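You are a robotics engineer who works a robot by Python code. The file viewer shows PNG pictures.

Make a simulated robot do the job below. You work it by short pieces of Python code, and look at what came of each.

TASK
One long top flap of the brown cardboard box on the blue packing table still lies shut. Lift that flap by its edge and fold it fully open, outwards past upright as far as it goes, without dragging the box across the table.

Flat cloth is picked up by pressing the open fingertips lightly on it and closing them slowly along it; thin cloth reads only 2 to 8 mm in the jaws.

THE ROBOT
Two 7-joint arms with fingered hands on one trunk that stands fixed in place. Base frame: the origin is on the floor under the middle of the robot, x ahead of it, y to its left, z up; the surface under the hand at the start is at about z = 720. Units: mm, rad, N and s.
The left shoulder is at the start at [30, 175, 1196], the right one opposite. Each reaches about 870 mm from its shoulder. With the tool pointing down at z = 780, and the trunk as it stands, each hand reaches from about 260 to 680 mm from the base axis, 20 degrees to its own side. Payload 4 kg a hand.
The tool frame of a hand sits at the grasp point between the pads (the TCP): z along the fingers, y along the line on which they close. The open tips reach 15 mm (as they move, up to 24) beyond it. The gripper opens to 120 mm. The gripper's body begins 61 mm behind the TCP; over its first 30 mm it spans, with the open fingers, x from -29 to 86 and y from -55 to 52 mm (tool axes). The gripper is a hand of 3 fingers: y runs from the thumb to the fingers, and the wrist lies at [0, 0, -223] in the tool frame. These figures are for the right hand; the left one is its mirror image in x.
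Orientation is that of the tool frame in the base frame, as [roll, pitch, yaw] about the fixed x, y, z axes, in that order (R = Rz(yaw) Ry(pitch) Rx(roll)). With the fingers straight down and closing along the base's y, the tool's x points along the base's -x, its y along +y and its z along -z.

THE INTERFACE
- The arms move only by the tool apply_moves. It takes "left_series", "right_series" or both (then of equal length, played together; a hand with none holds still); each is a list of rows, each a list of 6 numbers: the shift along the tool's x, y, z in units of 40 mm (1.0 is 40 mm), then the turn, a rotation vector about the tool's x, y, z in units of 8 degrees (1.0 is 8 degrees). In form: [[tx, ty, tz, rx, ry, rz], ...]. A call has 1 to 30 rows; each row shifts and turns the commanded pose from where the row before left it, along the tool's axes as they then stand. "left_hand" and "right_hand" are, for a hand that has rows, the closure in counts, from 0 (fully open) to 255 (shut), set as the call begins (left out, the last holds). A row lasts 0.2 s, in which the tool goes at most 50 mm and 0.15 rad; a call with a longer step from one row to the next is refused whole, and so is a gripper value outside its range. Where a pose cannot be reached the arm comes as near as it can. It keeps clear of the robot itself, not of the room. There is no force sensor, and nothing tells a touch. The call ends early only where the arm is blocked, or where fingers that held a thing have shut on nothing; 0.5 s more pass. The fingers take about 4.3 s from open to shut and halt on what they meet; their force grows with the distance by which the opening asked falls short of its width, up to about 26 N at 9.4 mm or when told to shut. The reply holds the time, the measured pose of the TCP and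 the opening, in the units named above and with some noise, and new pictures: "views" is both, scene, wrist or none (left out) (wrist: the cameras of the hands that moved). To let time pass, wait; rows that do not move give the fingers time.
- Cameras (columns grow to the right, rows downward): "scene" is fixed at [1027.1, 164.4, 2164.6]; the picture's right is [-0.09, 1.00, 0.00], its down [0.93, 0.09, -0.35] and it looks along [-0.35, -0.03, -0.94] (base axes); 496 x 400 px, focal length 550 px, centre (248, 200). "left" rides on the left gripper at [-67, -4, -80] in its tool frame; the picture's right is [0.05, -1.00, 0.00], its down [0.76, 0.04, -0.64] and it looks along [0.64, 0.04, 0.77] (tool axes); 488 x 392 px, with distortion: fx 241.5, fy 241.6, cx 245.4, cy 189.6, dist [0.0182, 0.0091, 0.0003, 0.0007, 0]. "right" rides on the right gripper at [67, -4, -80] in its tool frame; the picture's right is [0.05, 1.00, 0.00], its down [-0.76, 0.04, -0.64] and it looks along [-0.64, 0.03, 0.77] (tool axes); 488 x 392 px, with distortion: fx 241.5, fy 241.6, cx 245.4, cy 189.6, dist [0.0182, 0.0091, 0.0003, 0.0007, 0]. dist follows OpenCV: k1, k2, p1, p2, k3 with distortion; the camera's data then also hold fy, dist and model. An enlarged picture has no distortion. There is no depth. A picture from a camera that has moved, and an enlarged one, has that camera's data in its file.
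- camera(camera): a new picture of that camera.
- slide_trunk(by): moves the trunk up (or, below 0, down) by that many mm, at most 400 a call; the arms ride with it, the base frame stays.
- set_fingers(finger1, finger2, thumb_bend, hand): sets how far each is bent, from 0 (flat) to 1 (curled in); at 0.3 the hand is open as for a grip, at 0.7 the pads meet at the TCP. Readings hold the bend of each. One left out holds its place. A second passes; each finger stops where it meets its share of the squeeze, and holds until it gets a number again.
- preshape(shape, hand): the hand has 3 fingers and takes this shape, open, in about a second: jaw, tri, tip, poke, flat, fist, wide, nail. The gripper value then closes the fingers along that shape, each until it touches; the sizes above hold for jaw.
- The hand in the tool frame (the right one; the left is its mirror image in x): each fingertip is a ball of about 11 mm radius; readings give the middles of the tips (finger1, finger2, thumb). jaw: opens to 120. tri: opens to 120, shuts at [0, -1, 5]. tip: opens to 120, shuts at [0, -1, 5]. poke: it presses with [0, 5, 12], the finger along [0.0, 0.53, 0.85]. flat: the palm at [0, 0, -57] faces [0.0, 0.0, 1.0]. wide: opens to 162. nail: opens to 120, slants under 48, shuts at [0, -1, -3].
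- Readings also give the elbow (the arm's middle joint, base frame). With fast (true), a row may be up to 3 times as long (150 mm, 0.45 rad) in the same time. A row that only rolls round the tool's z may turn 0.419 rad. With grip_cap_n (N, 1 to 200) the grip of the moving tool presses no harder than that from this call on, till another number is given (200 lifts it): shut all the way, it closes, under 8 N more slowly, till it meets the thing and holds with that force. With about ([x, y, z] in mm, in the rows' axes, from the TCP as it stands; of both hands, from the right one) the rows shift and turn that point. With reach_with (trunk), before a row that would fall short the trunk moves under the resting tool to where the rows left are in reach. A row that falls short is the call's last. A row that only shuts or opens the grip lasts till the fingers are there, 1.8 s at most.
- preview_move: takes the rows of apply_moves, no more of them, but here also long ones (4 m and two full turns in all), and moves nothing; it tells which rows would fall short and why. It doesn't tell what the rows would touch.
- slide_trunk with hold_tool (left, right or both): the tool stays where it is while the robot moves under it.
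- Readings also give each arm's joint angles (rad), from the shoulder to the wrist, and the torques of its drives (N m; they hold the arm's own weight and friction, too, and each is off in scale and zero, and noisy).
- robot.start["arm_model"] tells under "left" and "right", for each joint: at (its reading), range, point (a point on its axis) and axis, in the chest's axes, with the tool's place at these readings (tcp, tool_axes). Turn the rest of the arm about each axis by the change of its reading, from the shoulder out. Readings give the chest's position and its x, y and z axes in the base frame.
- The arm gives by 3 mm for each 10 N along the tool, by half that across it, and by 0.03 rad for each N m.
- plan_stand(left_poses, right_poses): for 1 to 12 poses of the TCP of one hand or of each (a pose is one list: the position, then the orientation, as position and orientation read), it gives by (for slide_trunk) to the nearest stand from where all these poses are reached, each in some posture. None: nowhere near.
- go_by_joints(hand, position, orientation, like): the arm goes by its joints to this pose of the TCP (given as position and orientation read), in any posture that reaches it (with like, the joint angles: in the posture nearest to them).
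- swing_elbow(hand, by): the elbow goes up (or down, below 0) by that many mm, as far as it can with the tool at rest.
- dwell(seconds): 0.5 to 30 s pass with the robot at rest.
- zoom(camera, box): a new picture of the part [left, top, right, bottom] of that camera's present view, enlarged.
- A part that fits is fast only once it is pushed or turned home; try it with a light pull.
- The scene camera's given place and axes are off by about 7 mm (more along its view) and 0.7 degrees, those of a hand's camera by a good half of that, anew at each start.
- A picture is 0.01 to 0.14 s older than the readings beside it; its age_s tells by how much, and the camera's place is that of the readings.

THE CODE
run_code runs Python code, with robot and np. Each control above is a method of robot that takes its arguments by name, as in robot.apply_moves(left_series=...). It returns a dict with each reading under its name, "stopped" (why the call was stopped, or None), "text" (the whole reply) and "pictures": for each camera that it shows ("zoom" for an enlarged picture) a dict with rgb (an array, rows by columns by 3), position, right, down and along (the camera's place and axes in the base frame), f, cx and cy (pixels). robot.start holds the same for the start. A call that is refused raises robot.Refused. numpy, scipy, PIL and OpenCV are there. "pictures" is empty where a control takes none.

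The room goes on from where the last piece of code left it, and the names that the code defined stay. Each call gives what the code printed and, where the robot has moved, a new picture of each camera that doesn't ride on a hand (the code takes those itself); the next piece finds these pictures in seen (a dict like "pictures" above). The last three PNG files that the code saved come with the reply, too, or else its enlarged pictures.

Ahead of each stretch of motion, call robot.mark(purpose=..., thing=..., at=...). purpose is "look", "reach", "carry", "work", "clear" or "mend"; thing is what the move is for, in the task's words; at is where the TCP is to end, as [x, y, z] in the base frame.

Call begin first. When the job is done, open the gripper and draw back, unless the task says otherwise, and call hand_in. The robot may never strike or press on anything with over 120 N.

Request:
begin()

```text
The code runs in /workdir/runs/start0.
time: 0.0
left_position: [374.6, 332.6, 1237.7]
left_orientation: [3.14, 0.001, 3.141]
left_finger_gap: 119.9
left_shape: jaw
left_bend: [0.3, 0.3, 0.3]
left_fingertips: [[-15.1, 70.6, 5.0], [14.9, 71.0, 4.5], [0.1, -71.8, 2.2]]
left_joint angles: [0.075, 0.012, -0.093, 1.772, -0.356, 1.312, 1.487]
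left_joint torques: [-2.9, -7.94, 3.44, -5.84, -0.04, -0.03, 0.05]
left_elbow: [69.7, 296.0, 1508.6]
right_position: [521.0, -101.8, 1274.7]
right_orientation: [-3.141, -0.001, 3.141]
right_finger_gap: 120.1
right_shape: jaw
right_bend: [0.3, 0.3, 0.3]
right_fingertips: [[15.0, 70.1, 4.1], [-15.1, 70.2, 5.7], [0.6, -72.2, 3.0]]
right_joint angles: [-0.33, 0.574, 0.016, 1.121, -0.337, 1.569, -1.206]
right_joint torques: [-6.05, -14.5, 0.54, -6.71, -0.11, 0.12, -0.06]
right_elbow: [228.0, -200.3, 1465.2]
trunk travel left (down, up): [-258.0, 282.0]
chest position: [0.8, -1.0, 1195.5]
chest axes: [[1.0, -0.0004, -0.0003], [0.0004, 1.0, 0.0], [0.0003, 0.0, 1.0]]
at 0 s; pictures: scene
```

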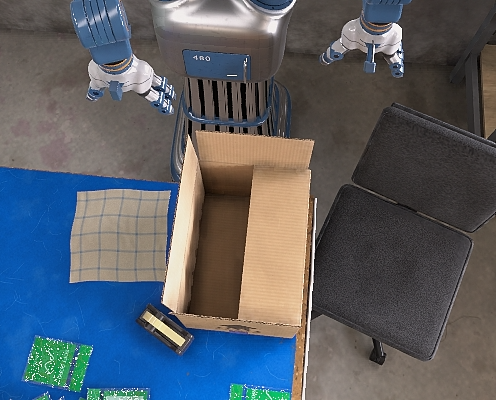

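```python
from PIL import Image
import cv2
print(robot.start.keys())
print(robot.start['arm_model'])
s=robot.start['pictures']['scene']
print({k:v for k,v in s.items() if k!='rgb'})
z=robot.zoom(camera='scene',box=[140,110,350,350])
zp=z['pictures']['zoom'];print({k:v for k,v in zp.items() if k!='rgb'}, zp['rgb'].shape)
Image.fromarray(zp['rgb']).resize((zp['rgb'].shape[1]*2,zp['rgb'].shape[0]*2),Image.LANCZOS).save('z.png')
P={}
for c in ['left','right']:
    r=robot.camera(camera=c);p=r['pictures'][c];P[c]=p
    print({k:v for k,v in p.items() if k!='rgb'})
    Image.fromarray(p['rgb']).resize((976,784),Image.LANCZOS).save(c+'.png')
```

```text
dict_keys(['stopped', 'text', 'time', 'left_position', 'left_orientation', 'left_finger_gap', 'left_shape', 'left_bend', 'left_fingertips', 'left_joint angles', 'left_joint torques', 'left_elbow', 'right_position', 'right_orientation', 'right_finger_gap', 'right_shape', 'right_bend', 'right_fingertips', 'right_joint angles', 'right_joint torques', 'right_elbow', 'trunk travel left (down, up)', 'chest position', 'chest axes', 'pictures', 'arm_model'])
{'left': {'at': [0.07575, 0.01274, -0.09198, 1.77238, -0.35605, 1.31214, 1.4872], 'range': [[-2.25147, 2.25147], [-1.46608, 2.05949], [-2.56563, 2.56563], [0.03491, 2.56563], [-2.86234, 2.86234], [-2.00713, 2.00713], [-3.00197, 3.00197]], 'point': [[29.6, 120.1, -150.1], [29.6, 175.0, 0.2], [30.8, 209.3, 94.0], [69.2, 294.8, 310.2], [171.5, 316.0, 317.7], [372.8, 332.8, 264.4], [372.8, 332.8, 194.4]], 'axis': [[-0.0003, 0.3429, 0.9394], [-0.0755, 0.9367, -0.3419], [-0.0124, -0.3437, -0.939], [-0.1667, 0.9266, -0.337], [-0.9635, -0.0805, 0.2554], [-0.0833, 0.9965, 0.0], [-0.0004, 0.0, 1.0]], 'slides': [False, False, False, False, False, False, False], 'tcp': [372.8, 332.8, 41.8], 'tool_axes':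 [[-1.0, 0.0003, -0.0004], [0.0003, 1.0, 0.0], [0.0004, 0.0, -1.0]]}, 'right': {'at': [-0.32969, 0.57474, 0.01553, 1.1212, -0.33737, 1.56818, -1.20532], 'range': [[-2.25147, 2.25147], [-1.46608, 2.05949], [-2.56563, 2.56563], [0.03491, 2.56563], [-2.86234, 2.86234], [-2.00713, 2.00713], [-3.00197, 3.00197]], 'point': [[29.6, -120.2, -150.1], [29.6, -175.0, 0.2], [80.9, -187.3, 85.0], [229.1, -199.4, 267.9], [325.2, -175.4, 301.7], [520.4, -100.8, 301.2], [520.4, -100.8, 231.2]], 'axis': [[0.0003, 0.3429, -0.9394], [-0.3239, 0.8888, 0.3244], [0.5141, -0.1225, 0.849], [-0.3362, 0.8818, 0.3308], [0.9341, 0.357, -0.0021], [-0.357, 0.9341, -0.0001], [0.0004, 0.0, -1.0]], 'slides': [False, False, False, False, False, False, False], 'tcp': [520.5, -100.8, 78.6], 'tool_axes': [[-1.0, 0.0004, -0.0004], [0.0004, 1.0, 0.0], [0.0004, 0.0, -1.0]]}}
{'position': array([1027.1,  164.4, 2164.6]), 'right': array([-0.0914,  0.9958,  0.    ]), 'down': array([ 0.9321,  0.0855, -0.3519]), 'along': array([-0.3505, -0.0322, -0.936 ]), 'f': 549.5, 'cx': 248.0, 'cy': 200.0, 'age_s': 0.026}
{'position': array([1027.1,  164.4, 2164.6]), 'right': array([-0.0914,  0.9958,  0.    ]), 'down': array([ 0.9321,  0.0855, -0.3519]), 'along': array([-0.3505, -0.0322, -0.936 ]), 'f': 915.8, 'cx': 253.0, 'cy': 150.0, 'age_s': 0.026} (400, 496, 3)
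{'position': array([ 440.4,  328.9, 1315.6]), 'right': array([-5.370e-02, -9.986e-01, -7.000e-04]), 'down': array([-0.7646,  0.0406,  0.6432]), 'along': array([-0.6422,  0.0351, -0.7657]), 'f': 241.5, 'cx': 245.4, 'cy': 189.6, 'fy': 241.6, 'dist': array([0.0182, 0.0091, 0.0003, 0.0007, 0.    ]), 'model': 'radial', 'age_s': 0.03}
{'position': array([ 454.1, -105.7, 1353.4]), 'right': array([-0.0532,  0.9986,  0.0015]), 'down': array([0.7647, 0.0398, 0.6433]), 'along': array([ 0.6423,  0.0352, -0.7656]), 'f': 241.5, 'cx': 245.4, 'cy': 189.6, 'fy': 241.6, 'dist': array([0.0182, 0.0091, 0.0003, 0.0007, 0.    ]), 'model': 'radial', 'age_s': 0.047}
at 0 s; pictures: z.png, left.png, right.png
```

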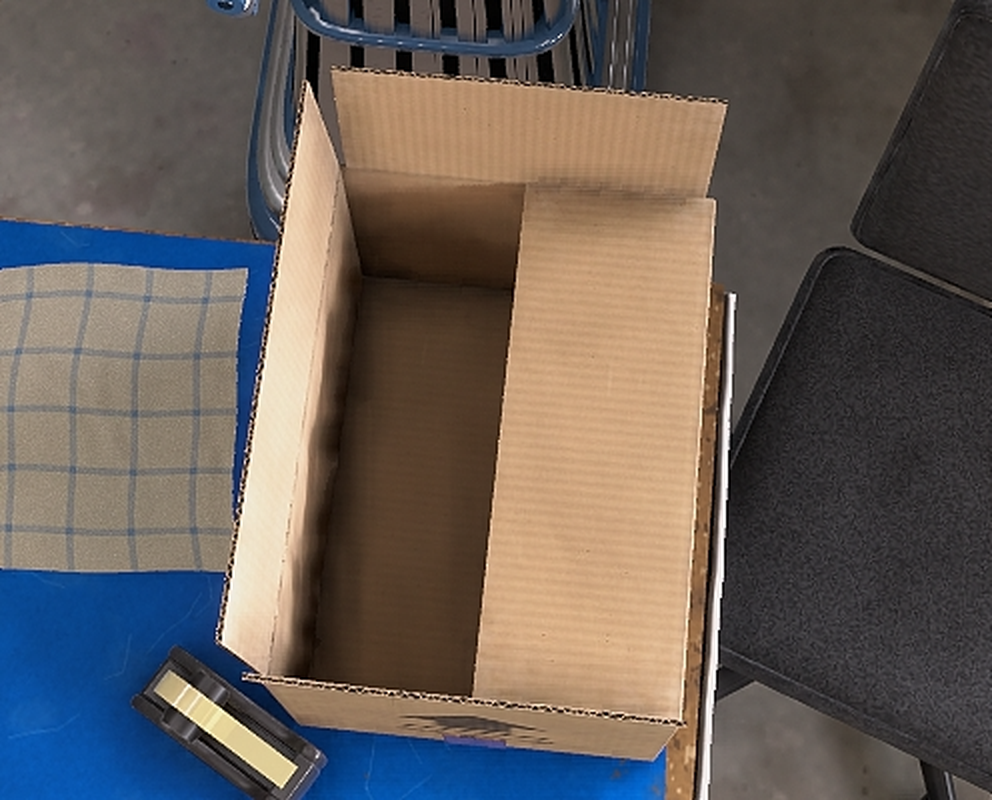

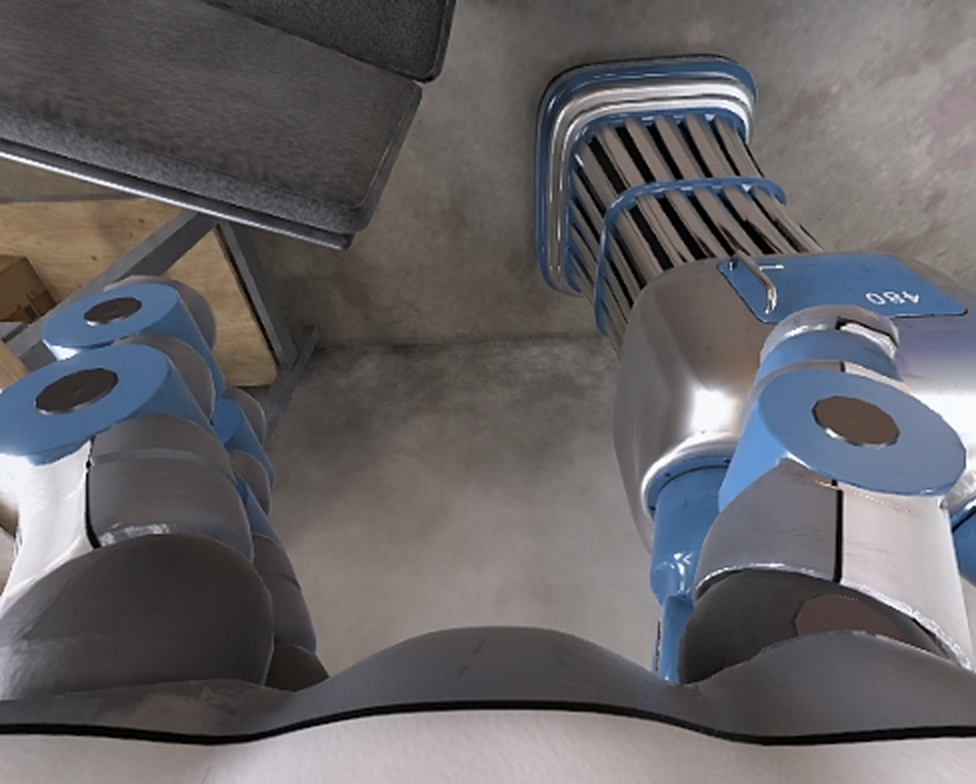

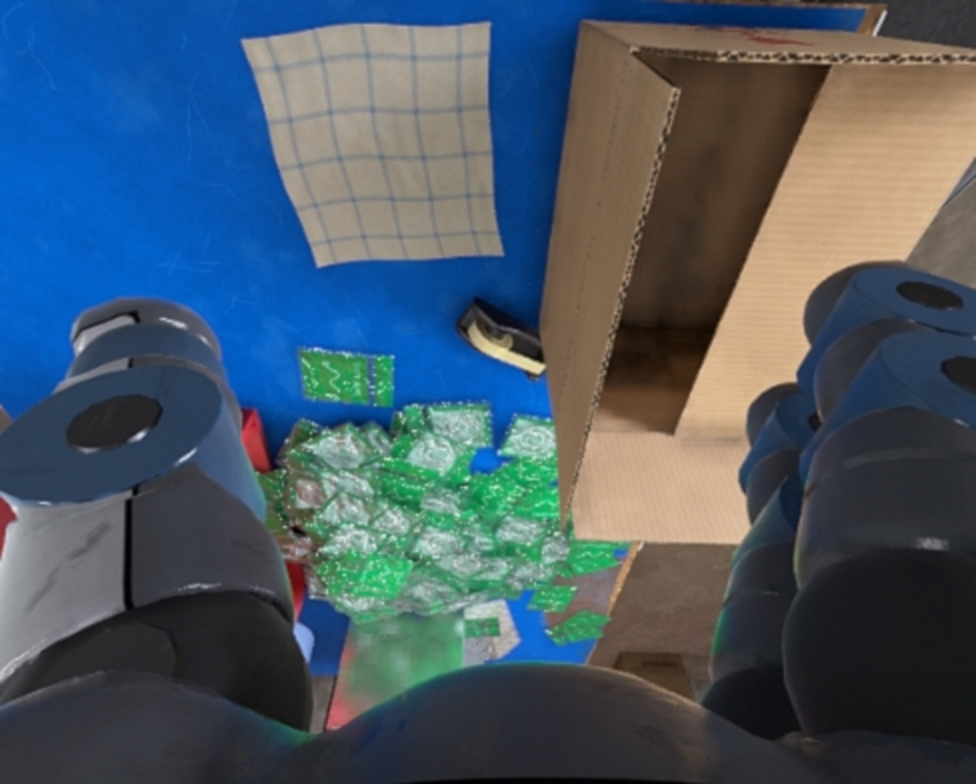

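```python
Z={}
def zm(name,cam,box,scale=2):
    z=robot.zoom(camera=cam,box=box)['pictures']['zoom'];Z[name]=z
    Image.fromarray(z['rgb']).resize((z['rgb'].shape[1]*scale,z['rgb'].shape[0]*scale),Image.LANCZOS).save(name+'.png')
    print(name,{k:v for k,v in z.items() if k in('f','cx','cy','position')},z['rgb'].shape)
Z['s0']=zp
zm('r1','right',[260,0,488,150])
zm('r2','right',[250,140,420,290])
zm('s1','scene',[180,115,330,215])
```

```text
r1 {'position': array([ 454.1, -105.7, 1353.4]), 'f': 531.9, 'cx': -31.6, 'cy': 440.5} (392, 488, 3)
r2 {'position': array([ 454.1, -105.7, 1353.4]), 'f': 632.7, 'cx': 12.2, 'cy': 129.7} (392, 488, 3)
s1 {'position': array([1027.1,  164.4, 2164.6]), 'f': 1817.0, 'cx': 224.9, 'cy': 315.7} (400, 496, 3)
at 0 s; pictures: r1.png, r2.png, s1.png
```

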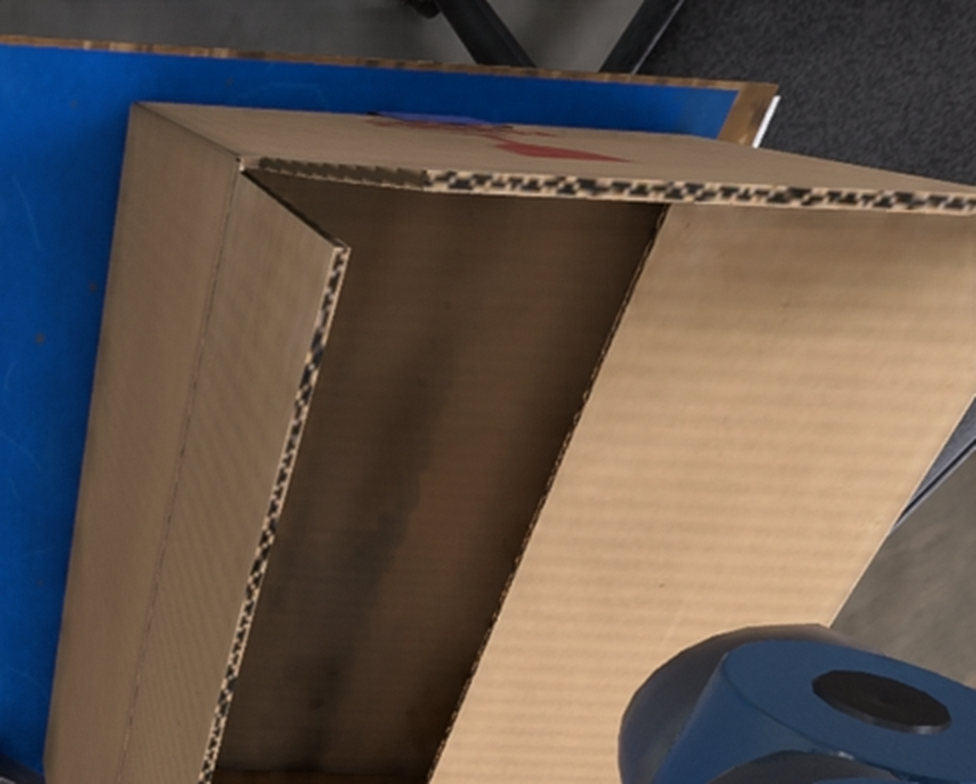

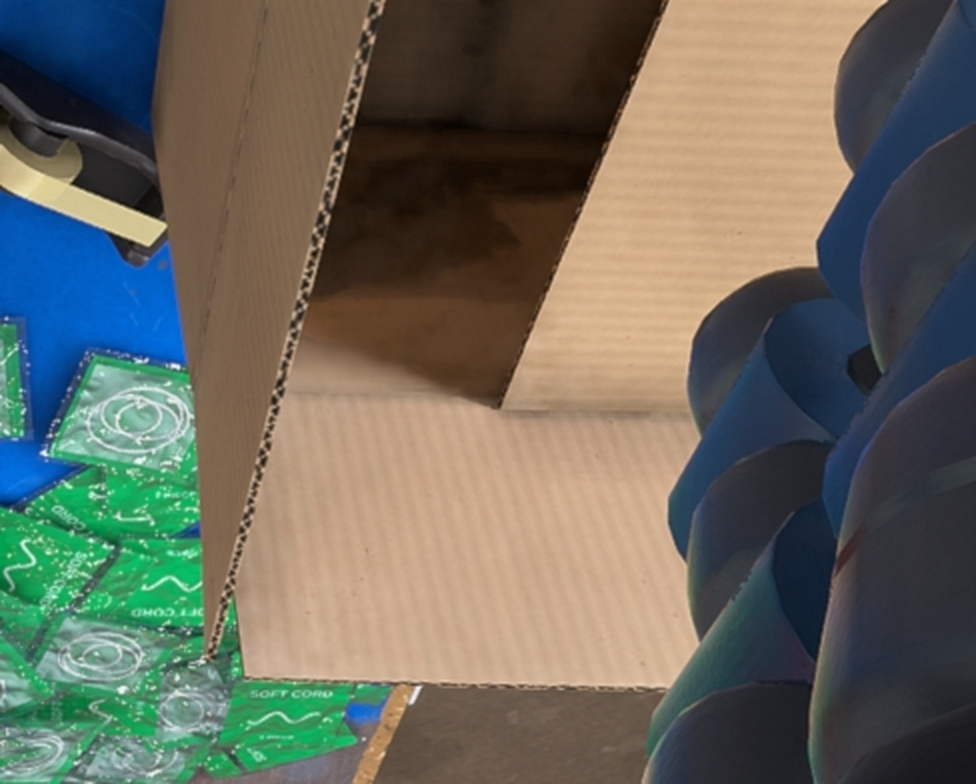

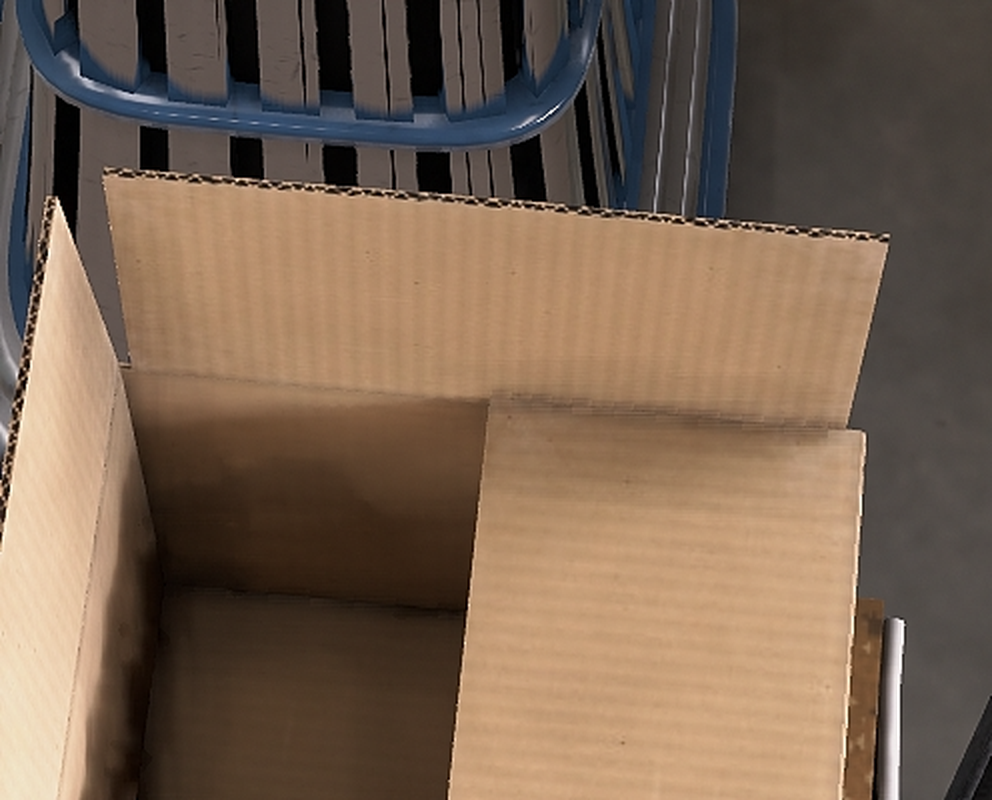

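```python
def ray(n,u,v,sc=2):
    z=Z[n];u=(u+.5)/sc-.5;v=(v+.5)/sc-.5
    d=z['along']+z['right']*(u-z['cx'])/z['f']+z['down']*(v-z['cy'])/z['f']
    return np.array(z['position']),d/np.linalg.norm(d)
def tri(*rs):
    A=np.zeros((3,3));b=np.zeros(3)
    for o,d in rs:
        M=np.eye(3)-np.outer(d,d);A+=M;b+=M@o
    p=np.linalg.solve(A,b)
    return p.round(1),[round(float(np.linalg.norm(np.cross(p-o,d))),1) for o,d in rs]
def atz(r,z):
    o,d=r;return (o+d*(z-o[2])/d[2]).round(1)
print('C',tri(ray('s1',52,198),ray('r1',342,247)))
print('D',tri(ray('s0',218,640),ray('r2',210,657)))
print('E',tri(ray('s1',104,172),ray('r1',428,180)))
print('F',tri(ray('s0',244,677),ray('r2',245,679)))
print('top corner',tri(ray('s1',122,367),ray('r1',241,164)))
print('table corner',tri(ray('s1',884,600),ray('r1',777,85)))
print('white',tri(ray('s1',895,619),ray('r1',778,97)))
for z in (900,920,940,960):
    print(z,'A',atz(ray('s1',490,398),z),'B',atz(ray('r2',501,408),z),'hinge near',atz(ray('s1',864,432),z),'edge',atz(ray('r1',667,207),z),atz(ray('r1',431,780),z),atz(ray('s0',473,695),z),'hinge',atz(ray('r1',975,398),z),atz(ray('r1',832,625),z),atz(ray('s0',683,715),z))
print('bottom',atz(ray('r1',133,102),720),atz(ray('s1',163,587),724),atz(ray('s0',655,760),720),atz(ray('s0',298,724),720))
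```

```text
C (array([ 489.8,  -17.6, 1099. ]), [1.8, 1.8])
D (array([ 852.6,  -18.9, 1097.1]), [1.4, 1.4])
E (array([ 477.4,   -2.3, 1095.8]), [2.0, 2.0])
F (array([ 871.9,   -1.9, 1093.3]), [0.9, 0.9])
top corner (array([488.4,  -7.6, 964.1]), [3.4, 3.4])
table corner (array([464.3, 293.2, 733.1]), [4.9, 4.9])
white (array([469.5, 299.3, 727.3]), [4.1, 4.1])
900 A [457.4 127.3 900. ] B [922.  167.5 900. ] hinge near [458.5 269.9 900. ] edge [500.9 163.  900. ] [753.  165.8 900. ] [842.  124.4 900. ] hinge [558.3 319.7 900. ] [657.8 321.1 900. ] [842.4 267.9 900. ]
920 A [466.4 127.8 920. ] B [901.3 155.4 920. ] hinge near [467.5 268.2 920. ] edge [498.8 151.2 920. ] [739.8 153.9 920. ] [845. 125. 920.] hinge [553.7 300.9 920. ] [648.9 302.3 920. ] [845.3 266.2 920. ]
940 A [475.4 128.4 940. ] B [880.7 143.4 940. ] hinge near [476.4 266.5 940. ] edge [496.7 139.3 940. ] [726.6 141.9 940. ] [847.9 125.7 940. ] hinge [549.1 282.1 940. ] [639.9 283.4 940. ] [848.2 264.6 940. ]
960 A [484.4 129.  960. ] B [860.1 131.3 960. ] hinge near [485.4 264.9 960. ] edge [494.7 127.5 960. ] [713.4 129.9 960. ] [850.8 126.3 960. ] hinge [544.5 263.4 960. ] [630.9 264.6 960. ] [851.1 263.  960. ]
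bottom [491.1  -8.5 720. ] [478.5  -8.8 724. ] [852.1 263.1 720. ] [850.2 -14.2 720. ]
at 0 s; pictures: none, as the robot has not moved
```

```python
zm('h1','scene',[310,0,430,95])
zm('h2','scene',[55,0,195,125])
zm('s2','scene',[150,260,330,360])
```

```text
h1 {'position': array([1027.1,  164.4, 2164.6]), 'f': 2271.2, 'cx': -256.3, 'cy': 826.7} (400, 496, 3)
h2 {'position': array([1027.1,  164.4, 2164.6]), 'f': 1758.4, 'cx': 641.6, 'cy': 640.0} (400, 496, 3)
s2 {'position': array([1027.1,  164.4, 2164.6]), 'f': 1514.2, 'cx': 270.0, 'cy': -103.1} (400, 496, 3)
at 0 s; pictures: h1.png, h2.png, s2.png
```

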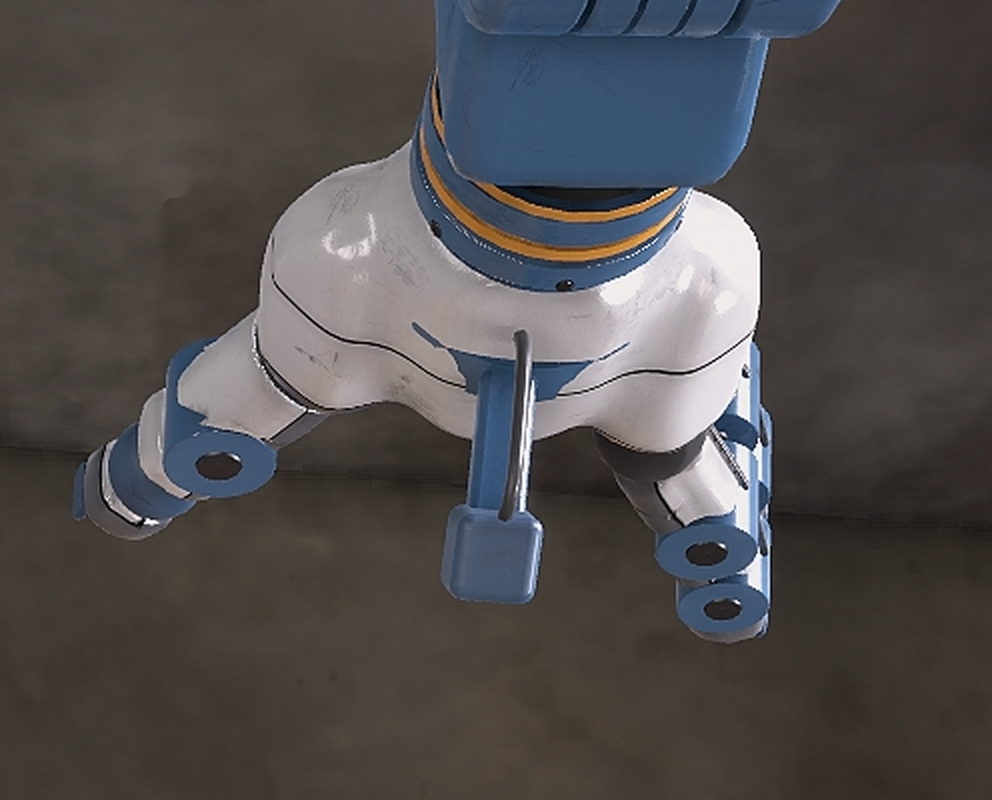

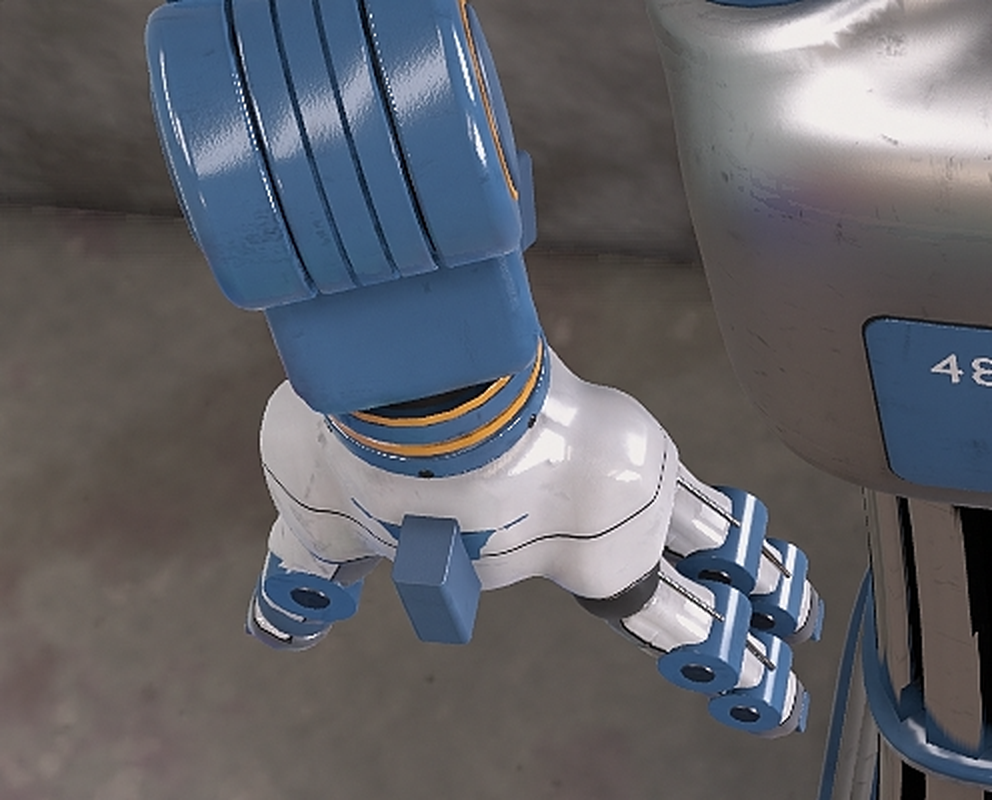

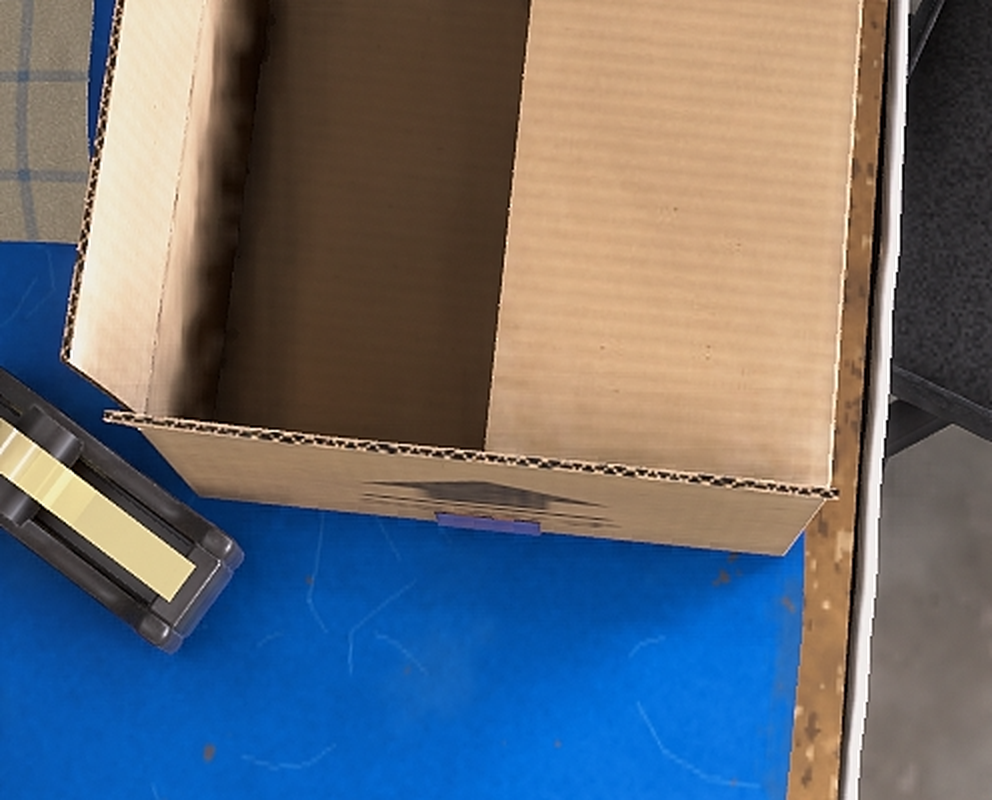

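```python
robot.mark(purpose="reach",thing="edge of the shut long top flap",at=[600,140,940])
r=robot.set_fingers(finger1=0.0,finger2=0.0,thumb_bend=0.85,hand='left')
print(r['text'])
p=robot.camera(camera='left')['pictures']['left']
Image.fromarray(p['rgb']).resize((976,784),Image.LANCZOS).save('left.png')
zm('h1','scene',[310,0,430,95])
```

```text
time: 1.3
left_position: [374.6, 332.6, 1237.7]
left_orientation: [3.14, 0.001, 3.141]
left_finger_gap: 77.3
left_shape: fingers
left_bend: [0.15, 0.15, 0.84]
left_fingertips: [[-15.2, 82.7, -4.0], [15.6, 83.6, -4.3], [0.6, -8.4, -0.8]]
left_joint angles: [0.075, 0.012, -0.093, 1.772, -0.356, 1.312, 1.487]
left_joint torques: [-2.94, -7.84, 3.67, -5.98, -0.09, -0.02, 0.04]
left_elbow: [69.7, 296.0, 1508.6]
right_position: [521.0, -101.8, 1274.7]
right_orientation: [-3.141, -0.001, 3.141]
right_finger_gap: 120.1
right_shape: jaw
right_bend: [0.3, 0.3, 0.3]
right_fingertips: [[15.0, 70.1, 4.1], [-15.1, 70.2, 5.7], [0.6, -72.2, 3.0]]
right_joint angles: [-0.33, 0.574, 0.016, 1.121, -0.337, 1.569, -1.206]
right_joint torques: [-6.12, -14.35, 0.46, -6.68, -0.11, 0.06, -0.08]
right_elbow: [228.0, -200.3, 1465.2]
trunk travel left (down, up): [-258.0, 282.0]
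chest position: [0.8, -1.0, 1195.5]
chest axes: [[1.0, -0.0004, -0.0003], [0.0004, 1.0, 0.0], [0.0003, 0.0, 1.0]]
h1 {'position': array([1027.1,  164.4, 2164.6]), 'f': 2271.2, 'cx': -256.3, 'cy': 826.7} (400, 496, 3)
at 1 s; pictures: scene, left.png, h1.png
```

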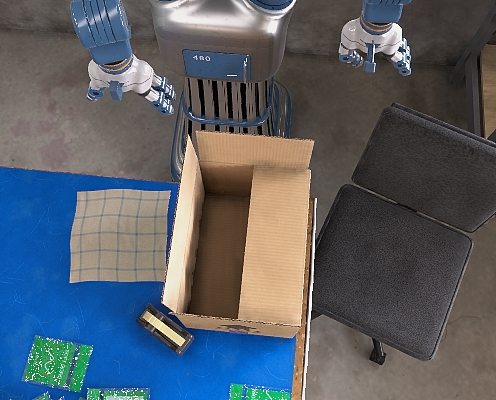

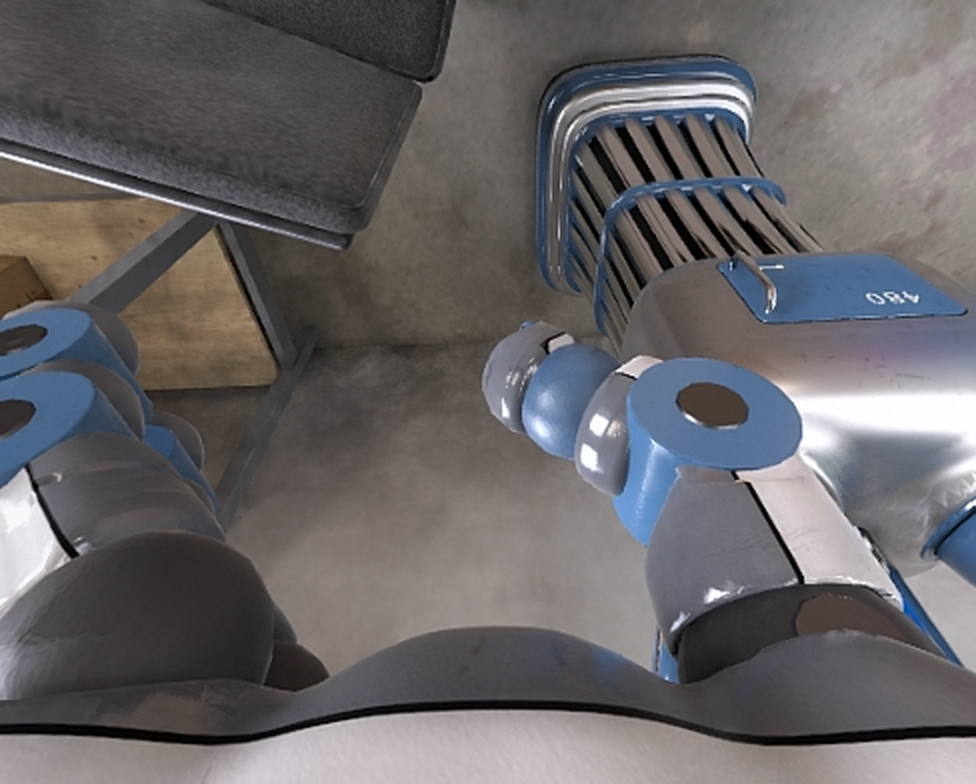

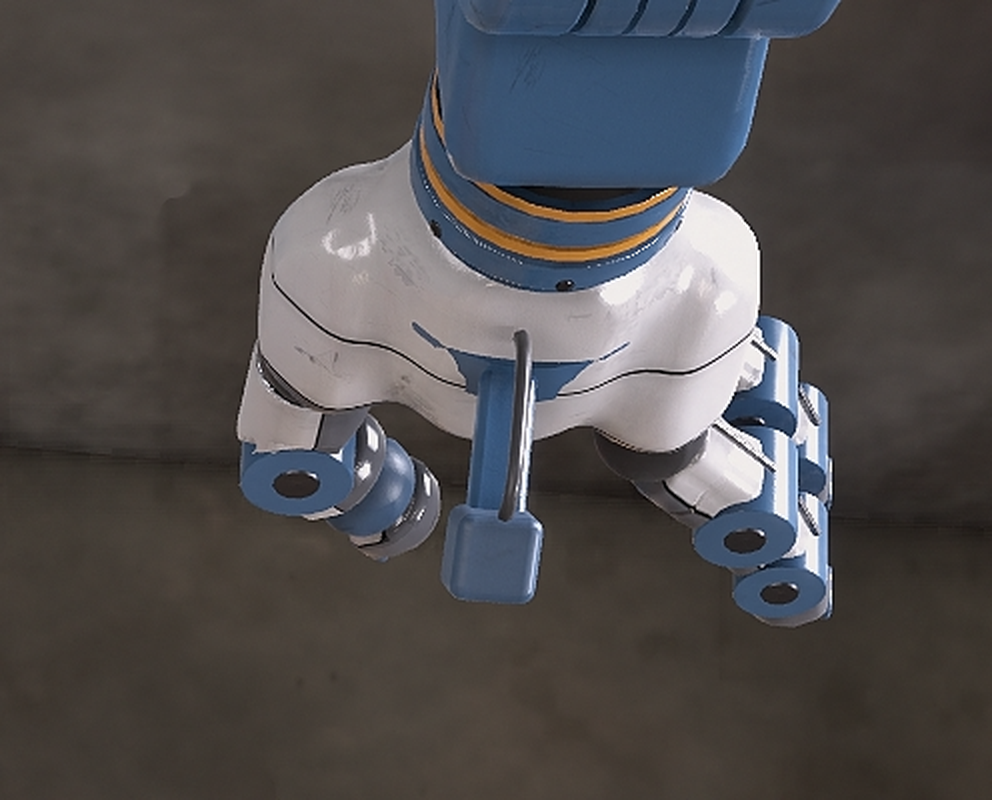

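```python
from scipy.spatial.transform import Rotation as Rot
from scipy.interpolate import CubicSpline
R0=np.diag([-1.,1,-1])
def Rphi(phi,pitch=0):
    return Rot.from_euler('x',phi,degrees=True).as_matrix()@Rot.from_euler('y',-pitch,degrees=True).as_matrix()@R0
TIP=np.array([0,-8.4,-0.8])
def pose(tip,phi,pitch=0):
    R=Rphi(phi,pitch);return np.array(tip,float)-R@TIP,R
def rows_from(cur,poses):
    p,R=cur;out=[]
    for q,Q in poses:
        out.append(list(R.T@(q-p)/40)+list(Rot.from_matrix(R.T@Q).as_rotvec(degrees=True)/8));p,R=q,Q
    return [[float(x) for x in o] for o in out]
cur=(np.array(r['left_position']),Rot.from_euler('xyz',r['left_orientation']).as_matrix())
print(Rphi(23)[:,2])
X=605
def bez(P,t):
    P=[np.array(p,float) for p in P]
    while len(P)>1:P=[a*(1-t)+b*t for a,b in zip(P[:-1],P[1:])]
    return P[0]
t0=cur[0]+cur[1]@TIP
n=16;app=[]
for i in range(1,n+1):
    u=i/n;t=0.5*u+0.5*(3*u*u-2*u**3)
    app.append(pose(bez([t0,[500,255,1215],[X,115,1160],[X,110,995]],t),22*t))
for q,_ in app:print(q.round())
H=np.array([263.,960.])
def arc(th,rr=117,off=13):
    a=np.radians(th);u=np.array([-np.cos(a),np.sin(a)]);nn=np.array([np.sin(a),np.cos(a)])
    return np.r_[X,H+rr*u-off*nn]
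rest=[pose([X,110,941],23),pose([X,146,941],29)]+[pose(arc(th),ph) for th,ph in [(15,29),(30,27),(60,20),(90,12),(120,0),(150,-15),(180,-25)]]
print(robot.preview_move(left_series=rows_from(cur,app+rest))['text'])
print(np.linalg.norm(np.array(rows_from(cur,app))[:,:3],axis=1)*40)
```

```text
[ 0.          0.39073113 -0.92050485]
[ 388.  325. 1235.]
[ 406.  314. 1231.]
[ 426.  300. 1226.]
[ 448.  283. 1219.]
[ 471.  265. 1211.]
[ 494.  244. 1200.]
[ 516.  223. 1187.]
[ 537.  201. 1171.]
[ 555.  181. 1152.]
[ 571.  163. 1131.]
[ 583.  148. 1108.]
[ 593.  136. 1084.]
[ 599.  128. 1060.]
[ 603.  122. 1036.]
[ 605.  119. 1015.]
[605. 118. 997.]
left hand would fall short: row 25 (row 25: the arm is stretched; short by 13.0 mm and 0.035 rad; no clear posture reaches the last pose from here; it does with the tool turned by [0.192, -0.175, 0.07] rad about the base axes; with reach_with the robot looks for a place from which the rows are in reach)
left fingertips at the last pose, as now bent (base frame): [[618.0, 464.0, 937.0], [588.0, 464.0, 937.0], [603.0, 380.0, 973.0]]
[16.10685085 20.79901824 24.90749345 28.3412166  30.99159886 32.76815957
 33.63422172 33.63510147 32.90815421 31.66357749 30.12761193 28.4533246
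 26.63248052 24.46410518 21.61266958 17.72990204]
at 1 s; pictures: scene
```

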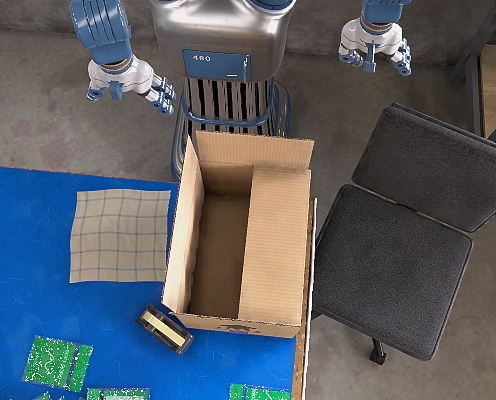

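```python
def go(poses,**kw):
    global cur,r
    r=robot.apply_moves(left_series=rows_from(cur,poses),**kw);cur=poses[-1]
    print('stopped',r['stopped'],'want',cur[0].round(1))
    for k in ['time','left_position','left_orientation','left_bend','left_fingertips','left_joint torques','left_joint angles','right_position','chest position']:print(k,r.get(k))
    return r
def cam(c):
    p=robot.camera(camera=c)['pictures'][c]
    Image.fromarray(p['rgb']).resize((976,784),Image.LANCZOS).save(c+'.png');return p
robot.mark(purpose="reach",thing="edge of the shut long top flap",at=[605,153,944])
go(app)
zm('l1','left',[90,20,430,292])
cam('right')
```

```text
stopped None want [605.  118.1 997.4]
time 5.0
left_position [602.1, 116.8, 996.1]
left_orientation [2.763, 0.0, 3.14]
left_bend [0.15, 0.15, 0.86]
left_fingertips [[-15.2, 82.7, -4.0], [15.6, 83.6, -4.3], [-0.5, 1.2, -7.3]]
left_joint torques [-6.69, -18.8, 2.17, -5.51, -0.4, 0.29, -0.01]
left_joint angles [-0.278, 1.138, -0.096, 1.056, -0.665, 1.227, 2.121]
right_position [521.3, -101.8, 1274.8]
chest position [1.0, -1.0, 1195.7]
l1 {'position': array([ 669. ,   83.7, 1068.1]), 'f': 350.8, 'cx': 223.8, 'cy': 243.6} (392, 488, 3)
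at 5 s; pictures: scene, l1.png, right.png
```

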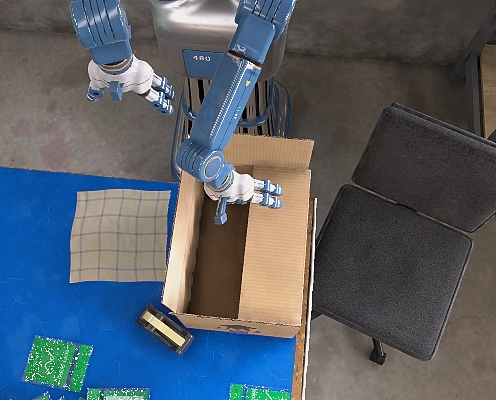

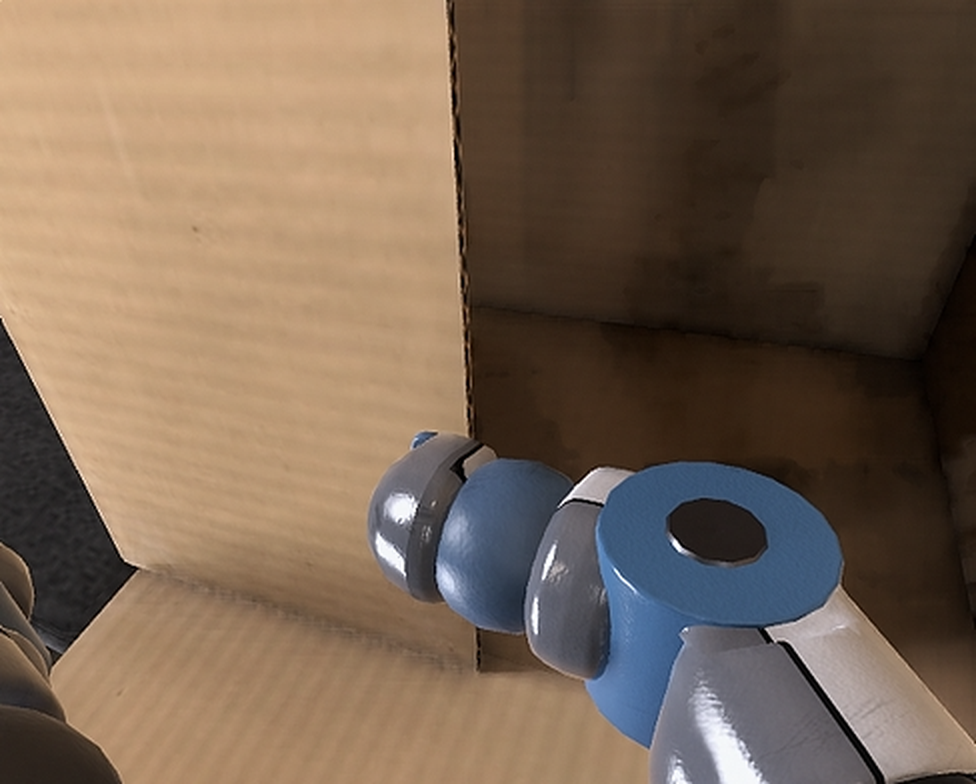

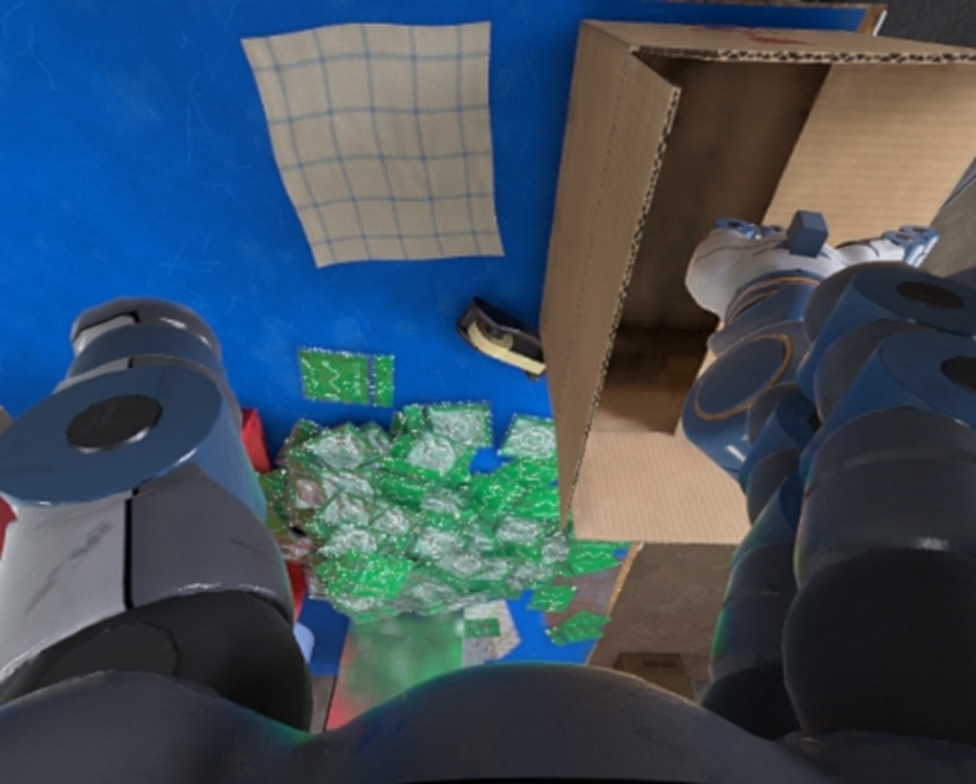

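```python
print('A',tri(ray('s1',490,398),ray('l1',477,670)))
print('hinge near',tri(ray('s1',864,432),ray('l1',124,562)))
for z in (955,960,965,970):
    print(z,'edge L',atz(ray('l1',446,2),z),atz(ray('l1',467,420),z),'R',atz(ray('r1',667,207),z),atz(ray('r1',431,780),z),'hinge L',atz(ray('l1',2,320),z),atz(ray('l1',124,562),z),'R',atz(ray('r1',975,398),z))
zm('w1','scene',[150,110,300,240])
zm('w2','right',[280,80,440,270])
```

```text
A (array([478.9, 131.6, 944.5]), [3.3, 3.3])
hinge near (array([485.2, 268.2, 949.9]), [4.8, 4.8])
955 edge L [657.7 129.7 955. ] [585.1 129.5 955. ] R [495.2 130.4 955. ] [716.7 132.9 955. ] hinge L [590.6 260.5 955. ] [498.8 260.6 955. ] R [545.7 268.1 955. ]
960 edge L [658.2 127.7 960. ] [588.8 127.5 960. ] R [494.7 127.5 960. ] [713.4 129.9 960. ] hinge L [594.  252.7 960. ] [506.3 252.8 960. ] R [544.5 263.4 960. ]
965 edge L [658.7 125.7 965. ] [592.5 125.5 965. ] R [494.2 124.5 965. ] [710.1 126.9 965. ] hinge L [597.5 244.9 965. ] [513.8 245.  965. ] R [543.4 258.7 965. ]
970 edge L [659.2 123.6 970. ] [596.3 123.4 970. ] R [493.7 121.6 970. ] [706.8 123.9 970. ] hinge L [601.  237.1 970. ] [521.4 237.2 970. ] R [542.2 254.  970. ]
w1 {'position': array([1027.1,  164.4, 2164.6]), 'f': 1690.8, 'cx': 318.8, 'cy': 276.9} (400, 496, 3)
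w2 {'position': array([ 454.4, -105.8, 1353.6]), 'f': 500.0, 'cx': 10.1, 'cy': 225.7} (392, 488, 3)
at 5 s; pictures: w1.png, w2.png
```

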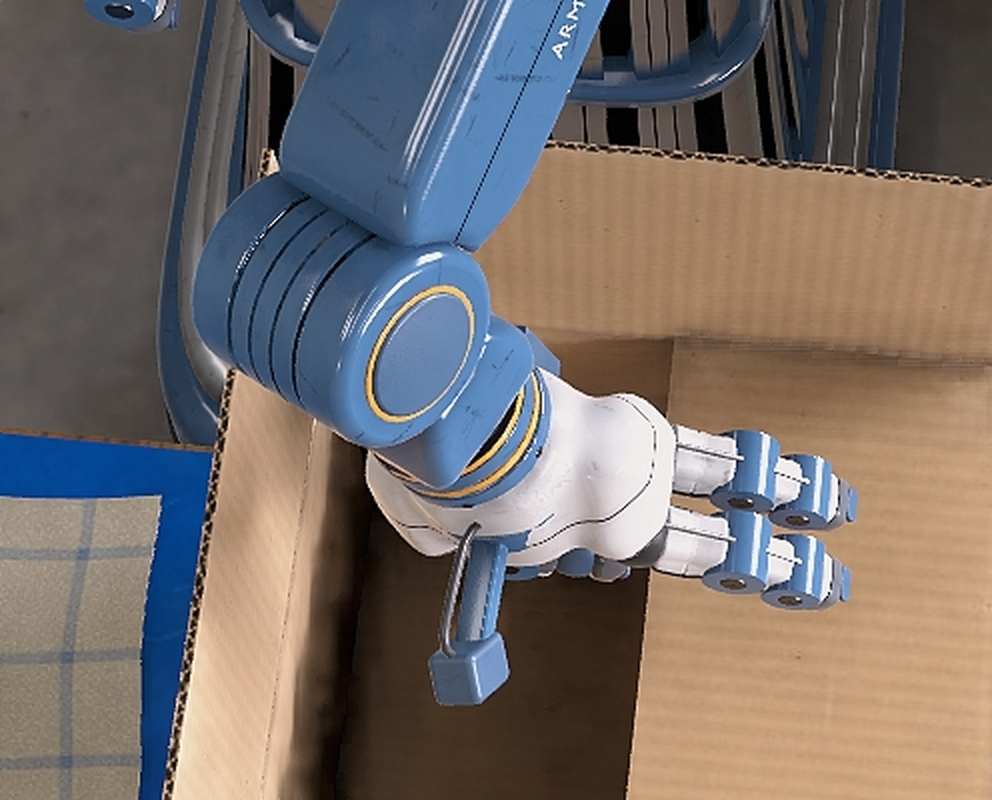

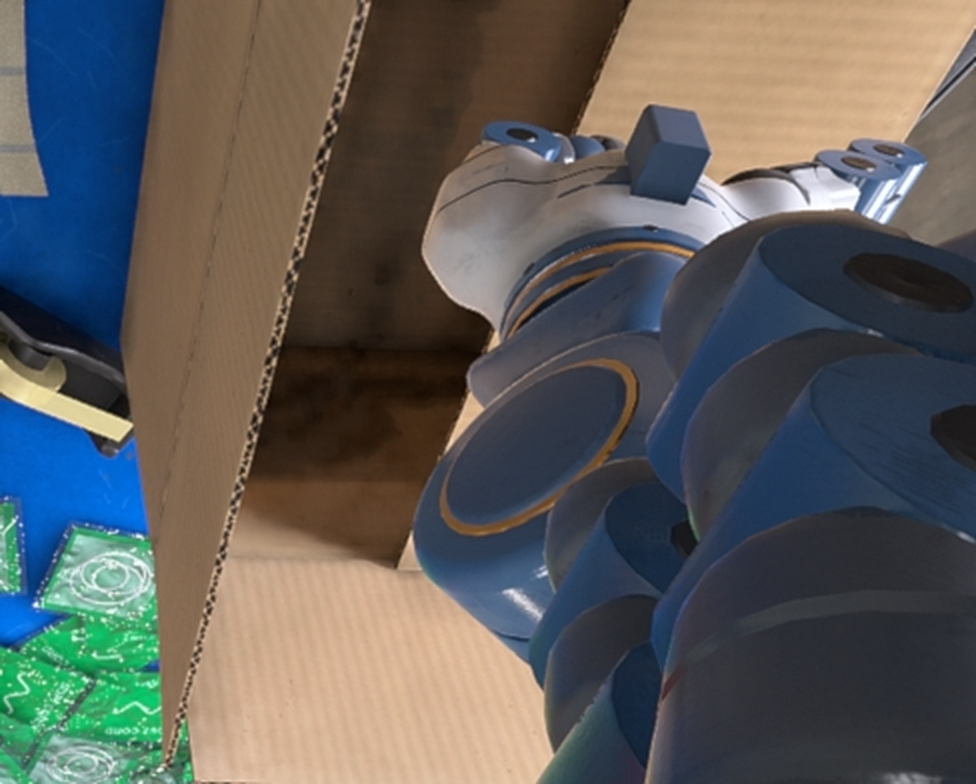

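```python
r=robot.set_fingers(thumb_bend=0.72,hand='left')
print(r['left_bend'],r['left_fingertips'])
TIP=np.array([0,-8.,1.])
t0=cur[0]+cur[1]@TIP
ps=[pose(t0+(np.array([X,111,950])-t0)*u,22) for u in (0.25,0.55,0.82,1)]
go(ps)
zm('l2','left',[90,20,430,292])
zm('w2','right',[280,80,440,270])
cam('left')
```

```text
[0.15, 0.15, 0.73] [[-15.2, 82.7, -4.0], [15.6, 83.6, -4.3], [0.1, -9.8, 1.8]]
stopped None want [605.  118.  953.9]
time 7.3
left_position [603.4, 116.6, 952.3]
left_orientation [2.763, -0.001, 3.14]
left_bend [0.15, 0.15, 0.73]
left_fingertips [[-15.2, 82.7, -4.0], [15.6, 83.6, -4.3], [0.1, -9.8, 1.8]]
left_joint torques [-7.47, -19.91, 1.71, -4.8, -0.39, 0.23, 0.04]
left_joint angles [-0.26, 1.213, -0.112, 1.044, -0.668, 1.161, 2.143]
right_position [521.3, -101.9, 1274.8]
chest position [0.9, -1.0, 1195.7]
l2 {'position': array([ 670. ,   84.2, 1025. ]), 'f': 350.8, 'cx': 223.8, 'cy': 243.6} (392, 488, 3)
w2 {'position': array([ 454.4, -105.9, 1353.6]), 'f': 500.0, 'cx': 10.1, 'cy': 225.7} (392, 488, 3)
at 7 s; pictures: scene, l2.png, w2.png, left.png
```

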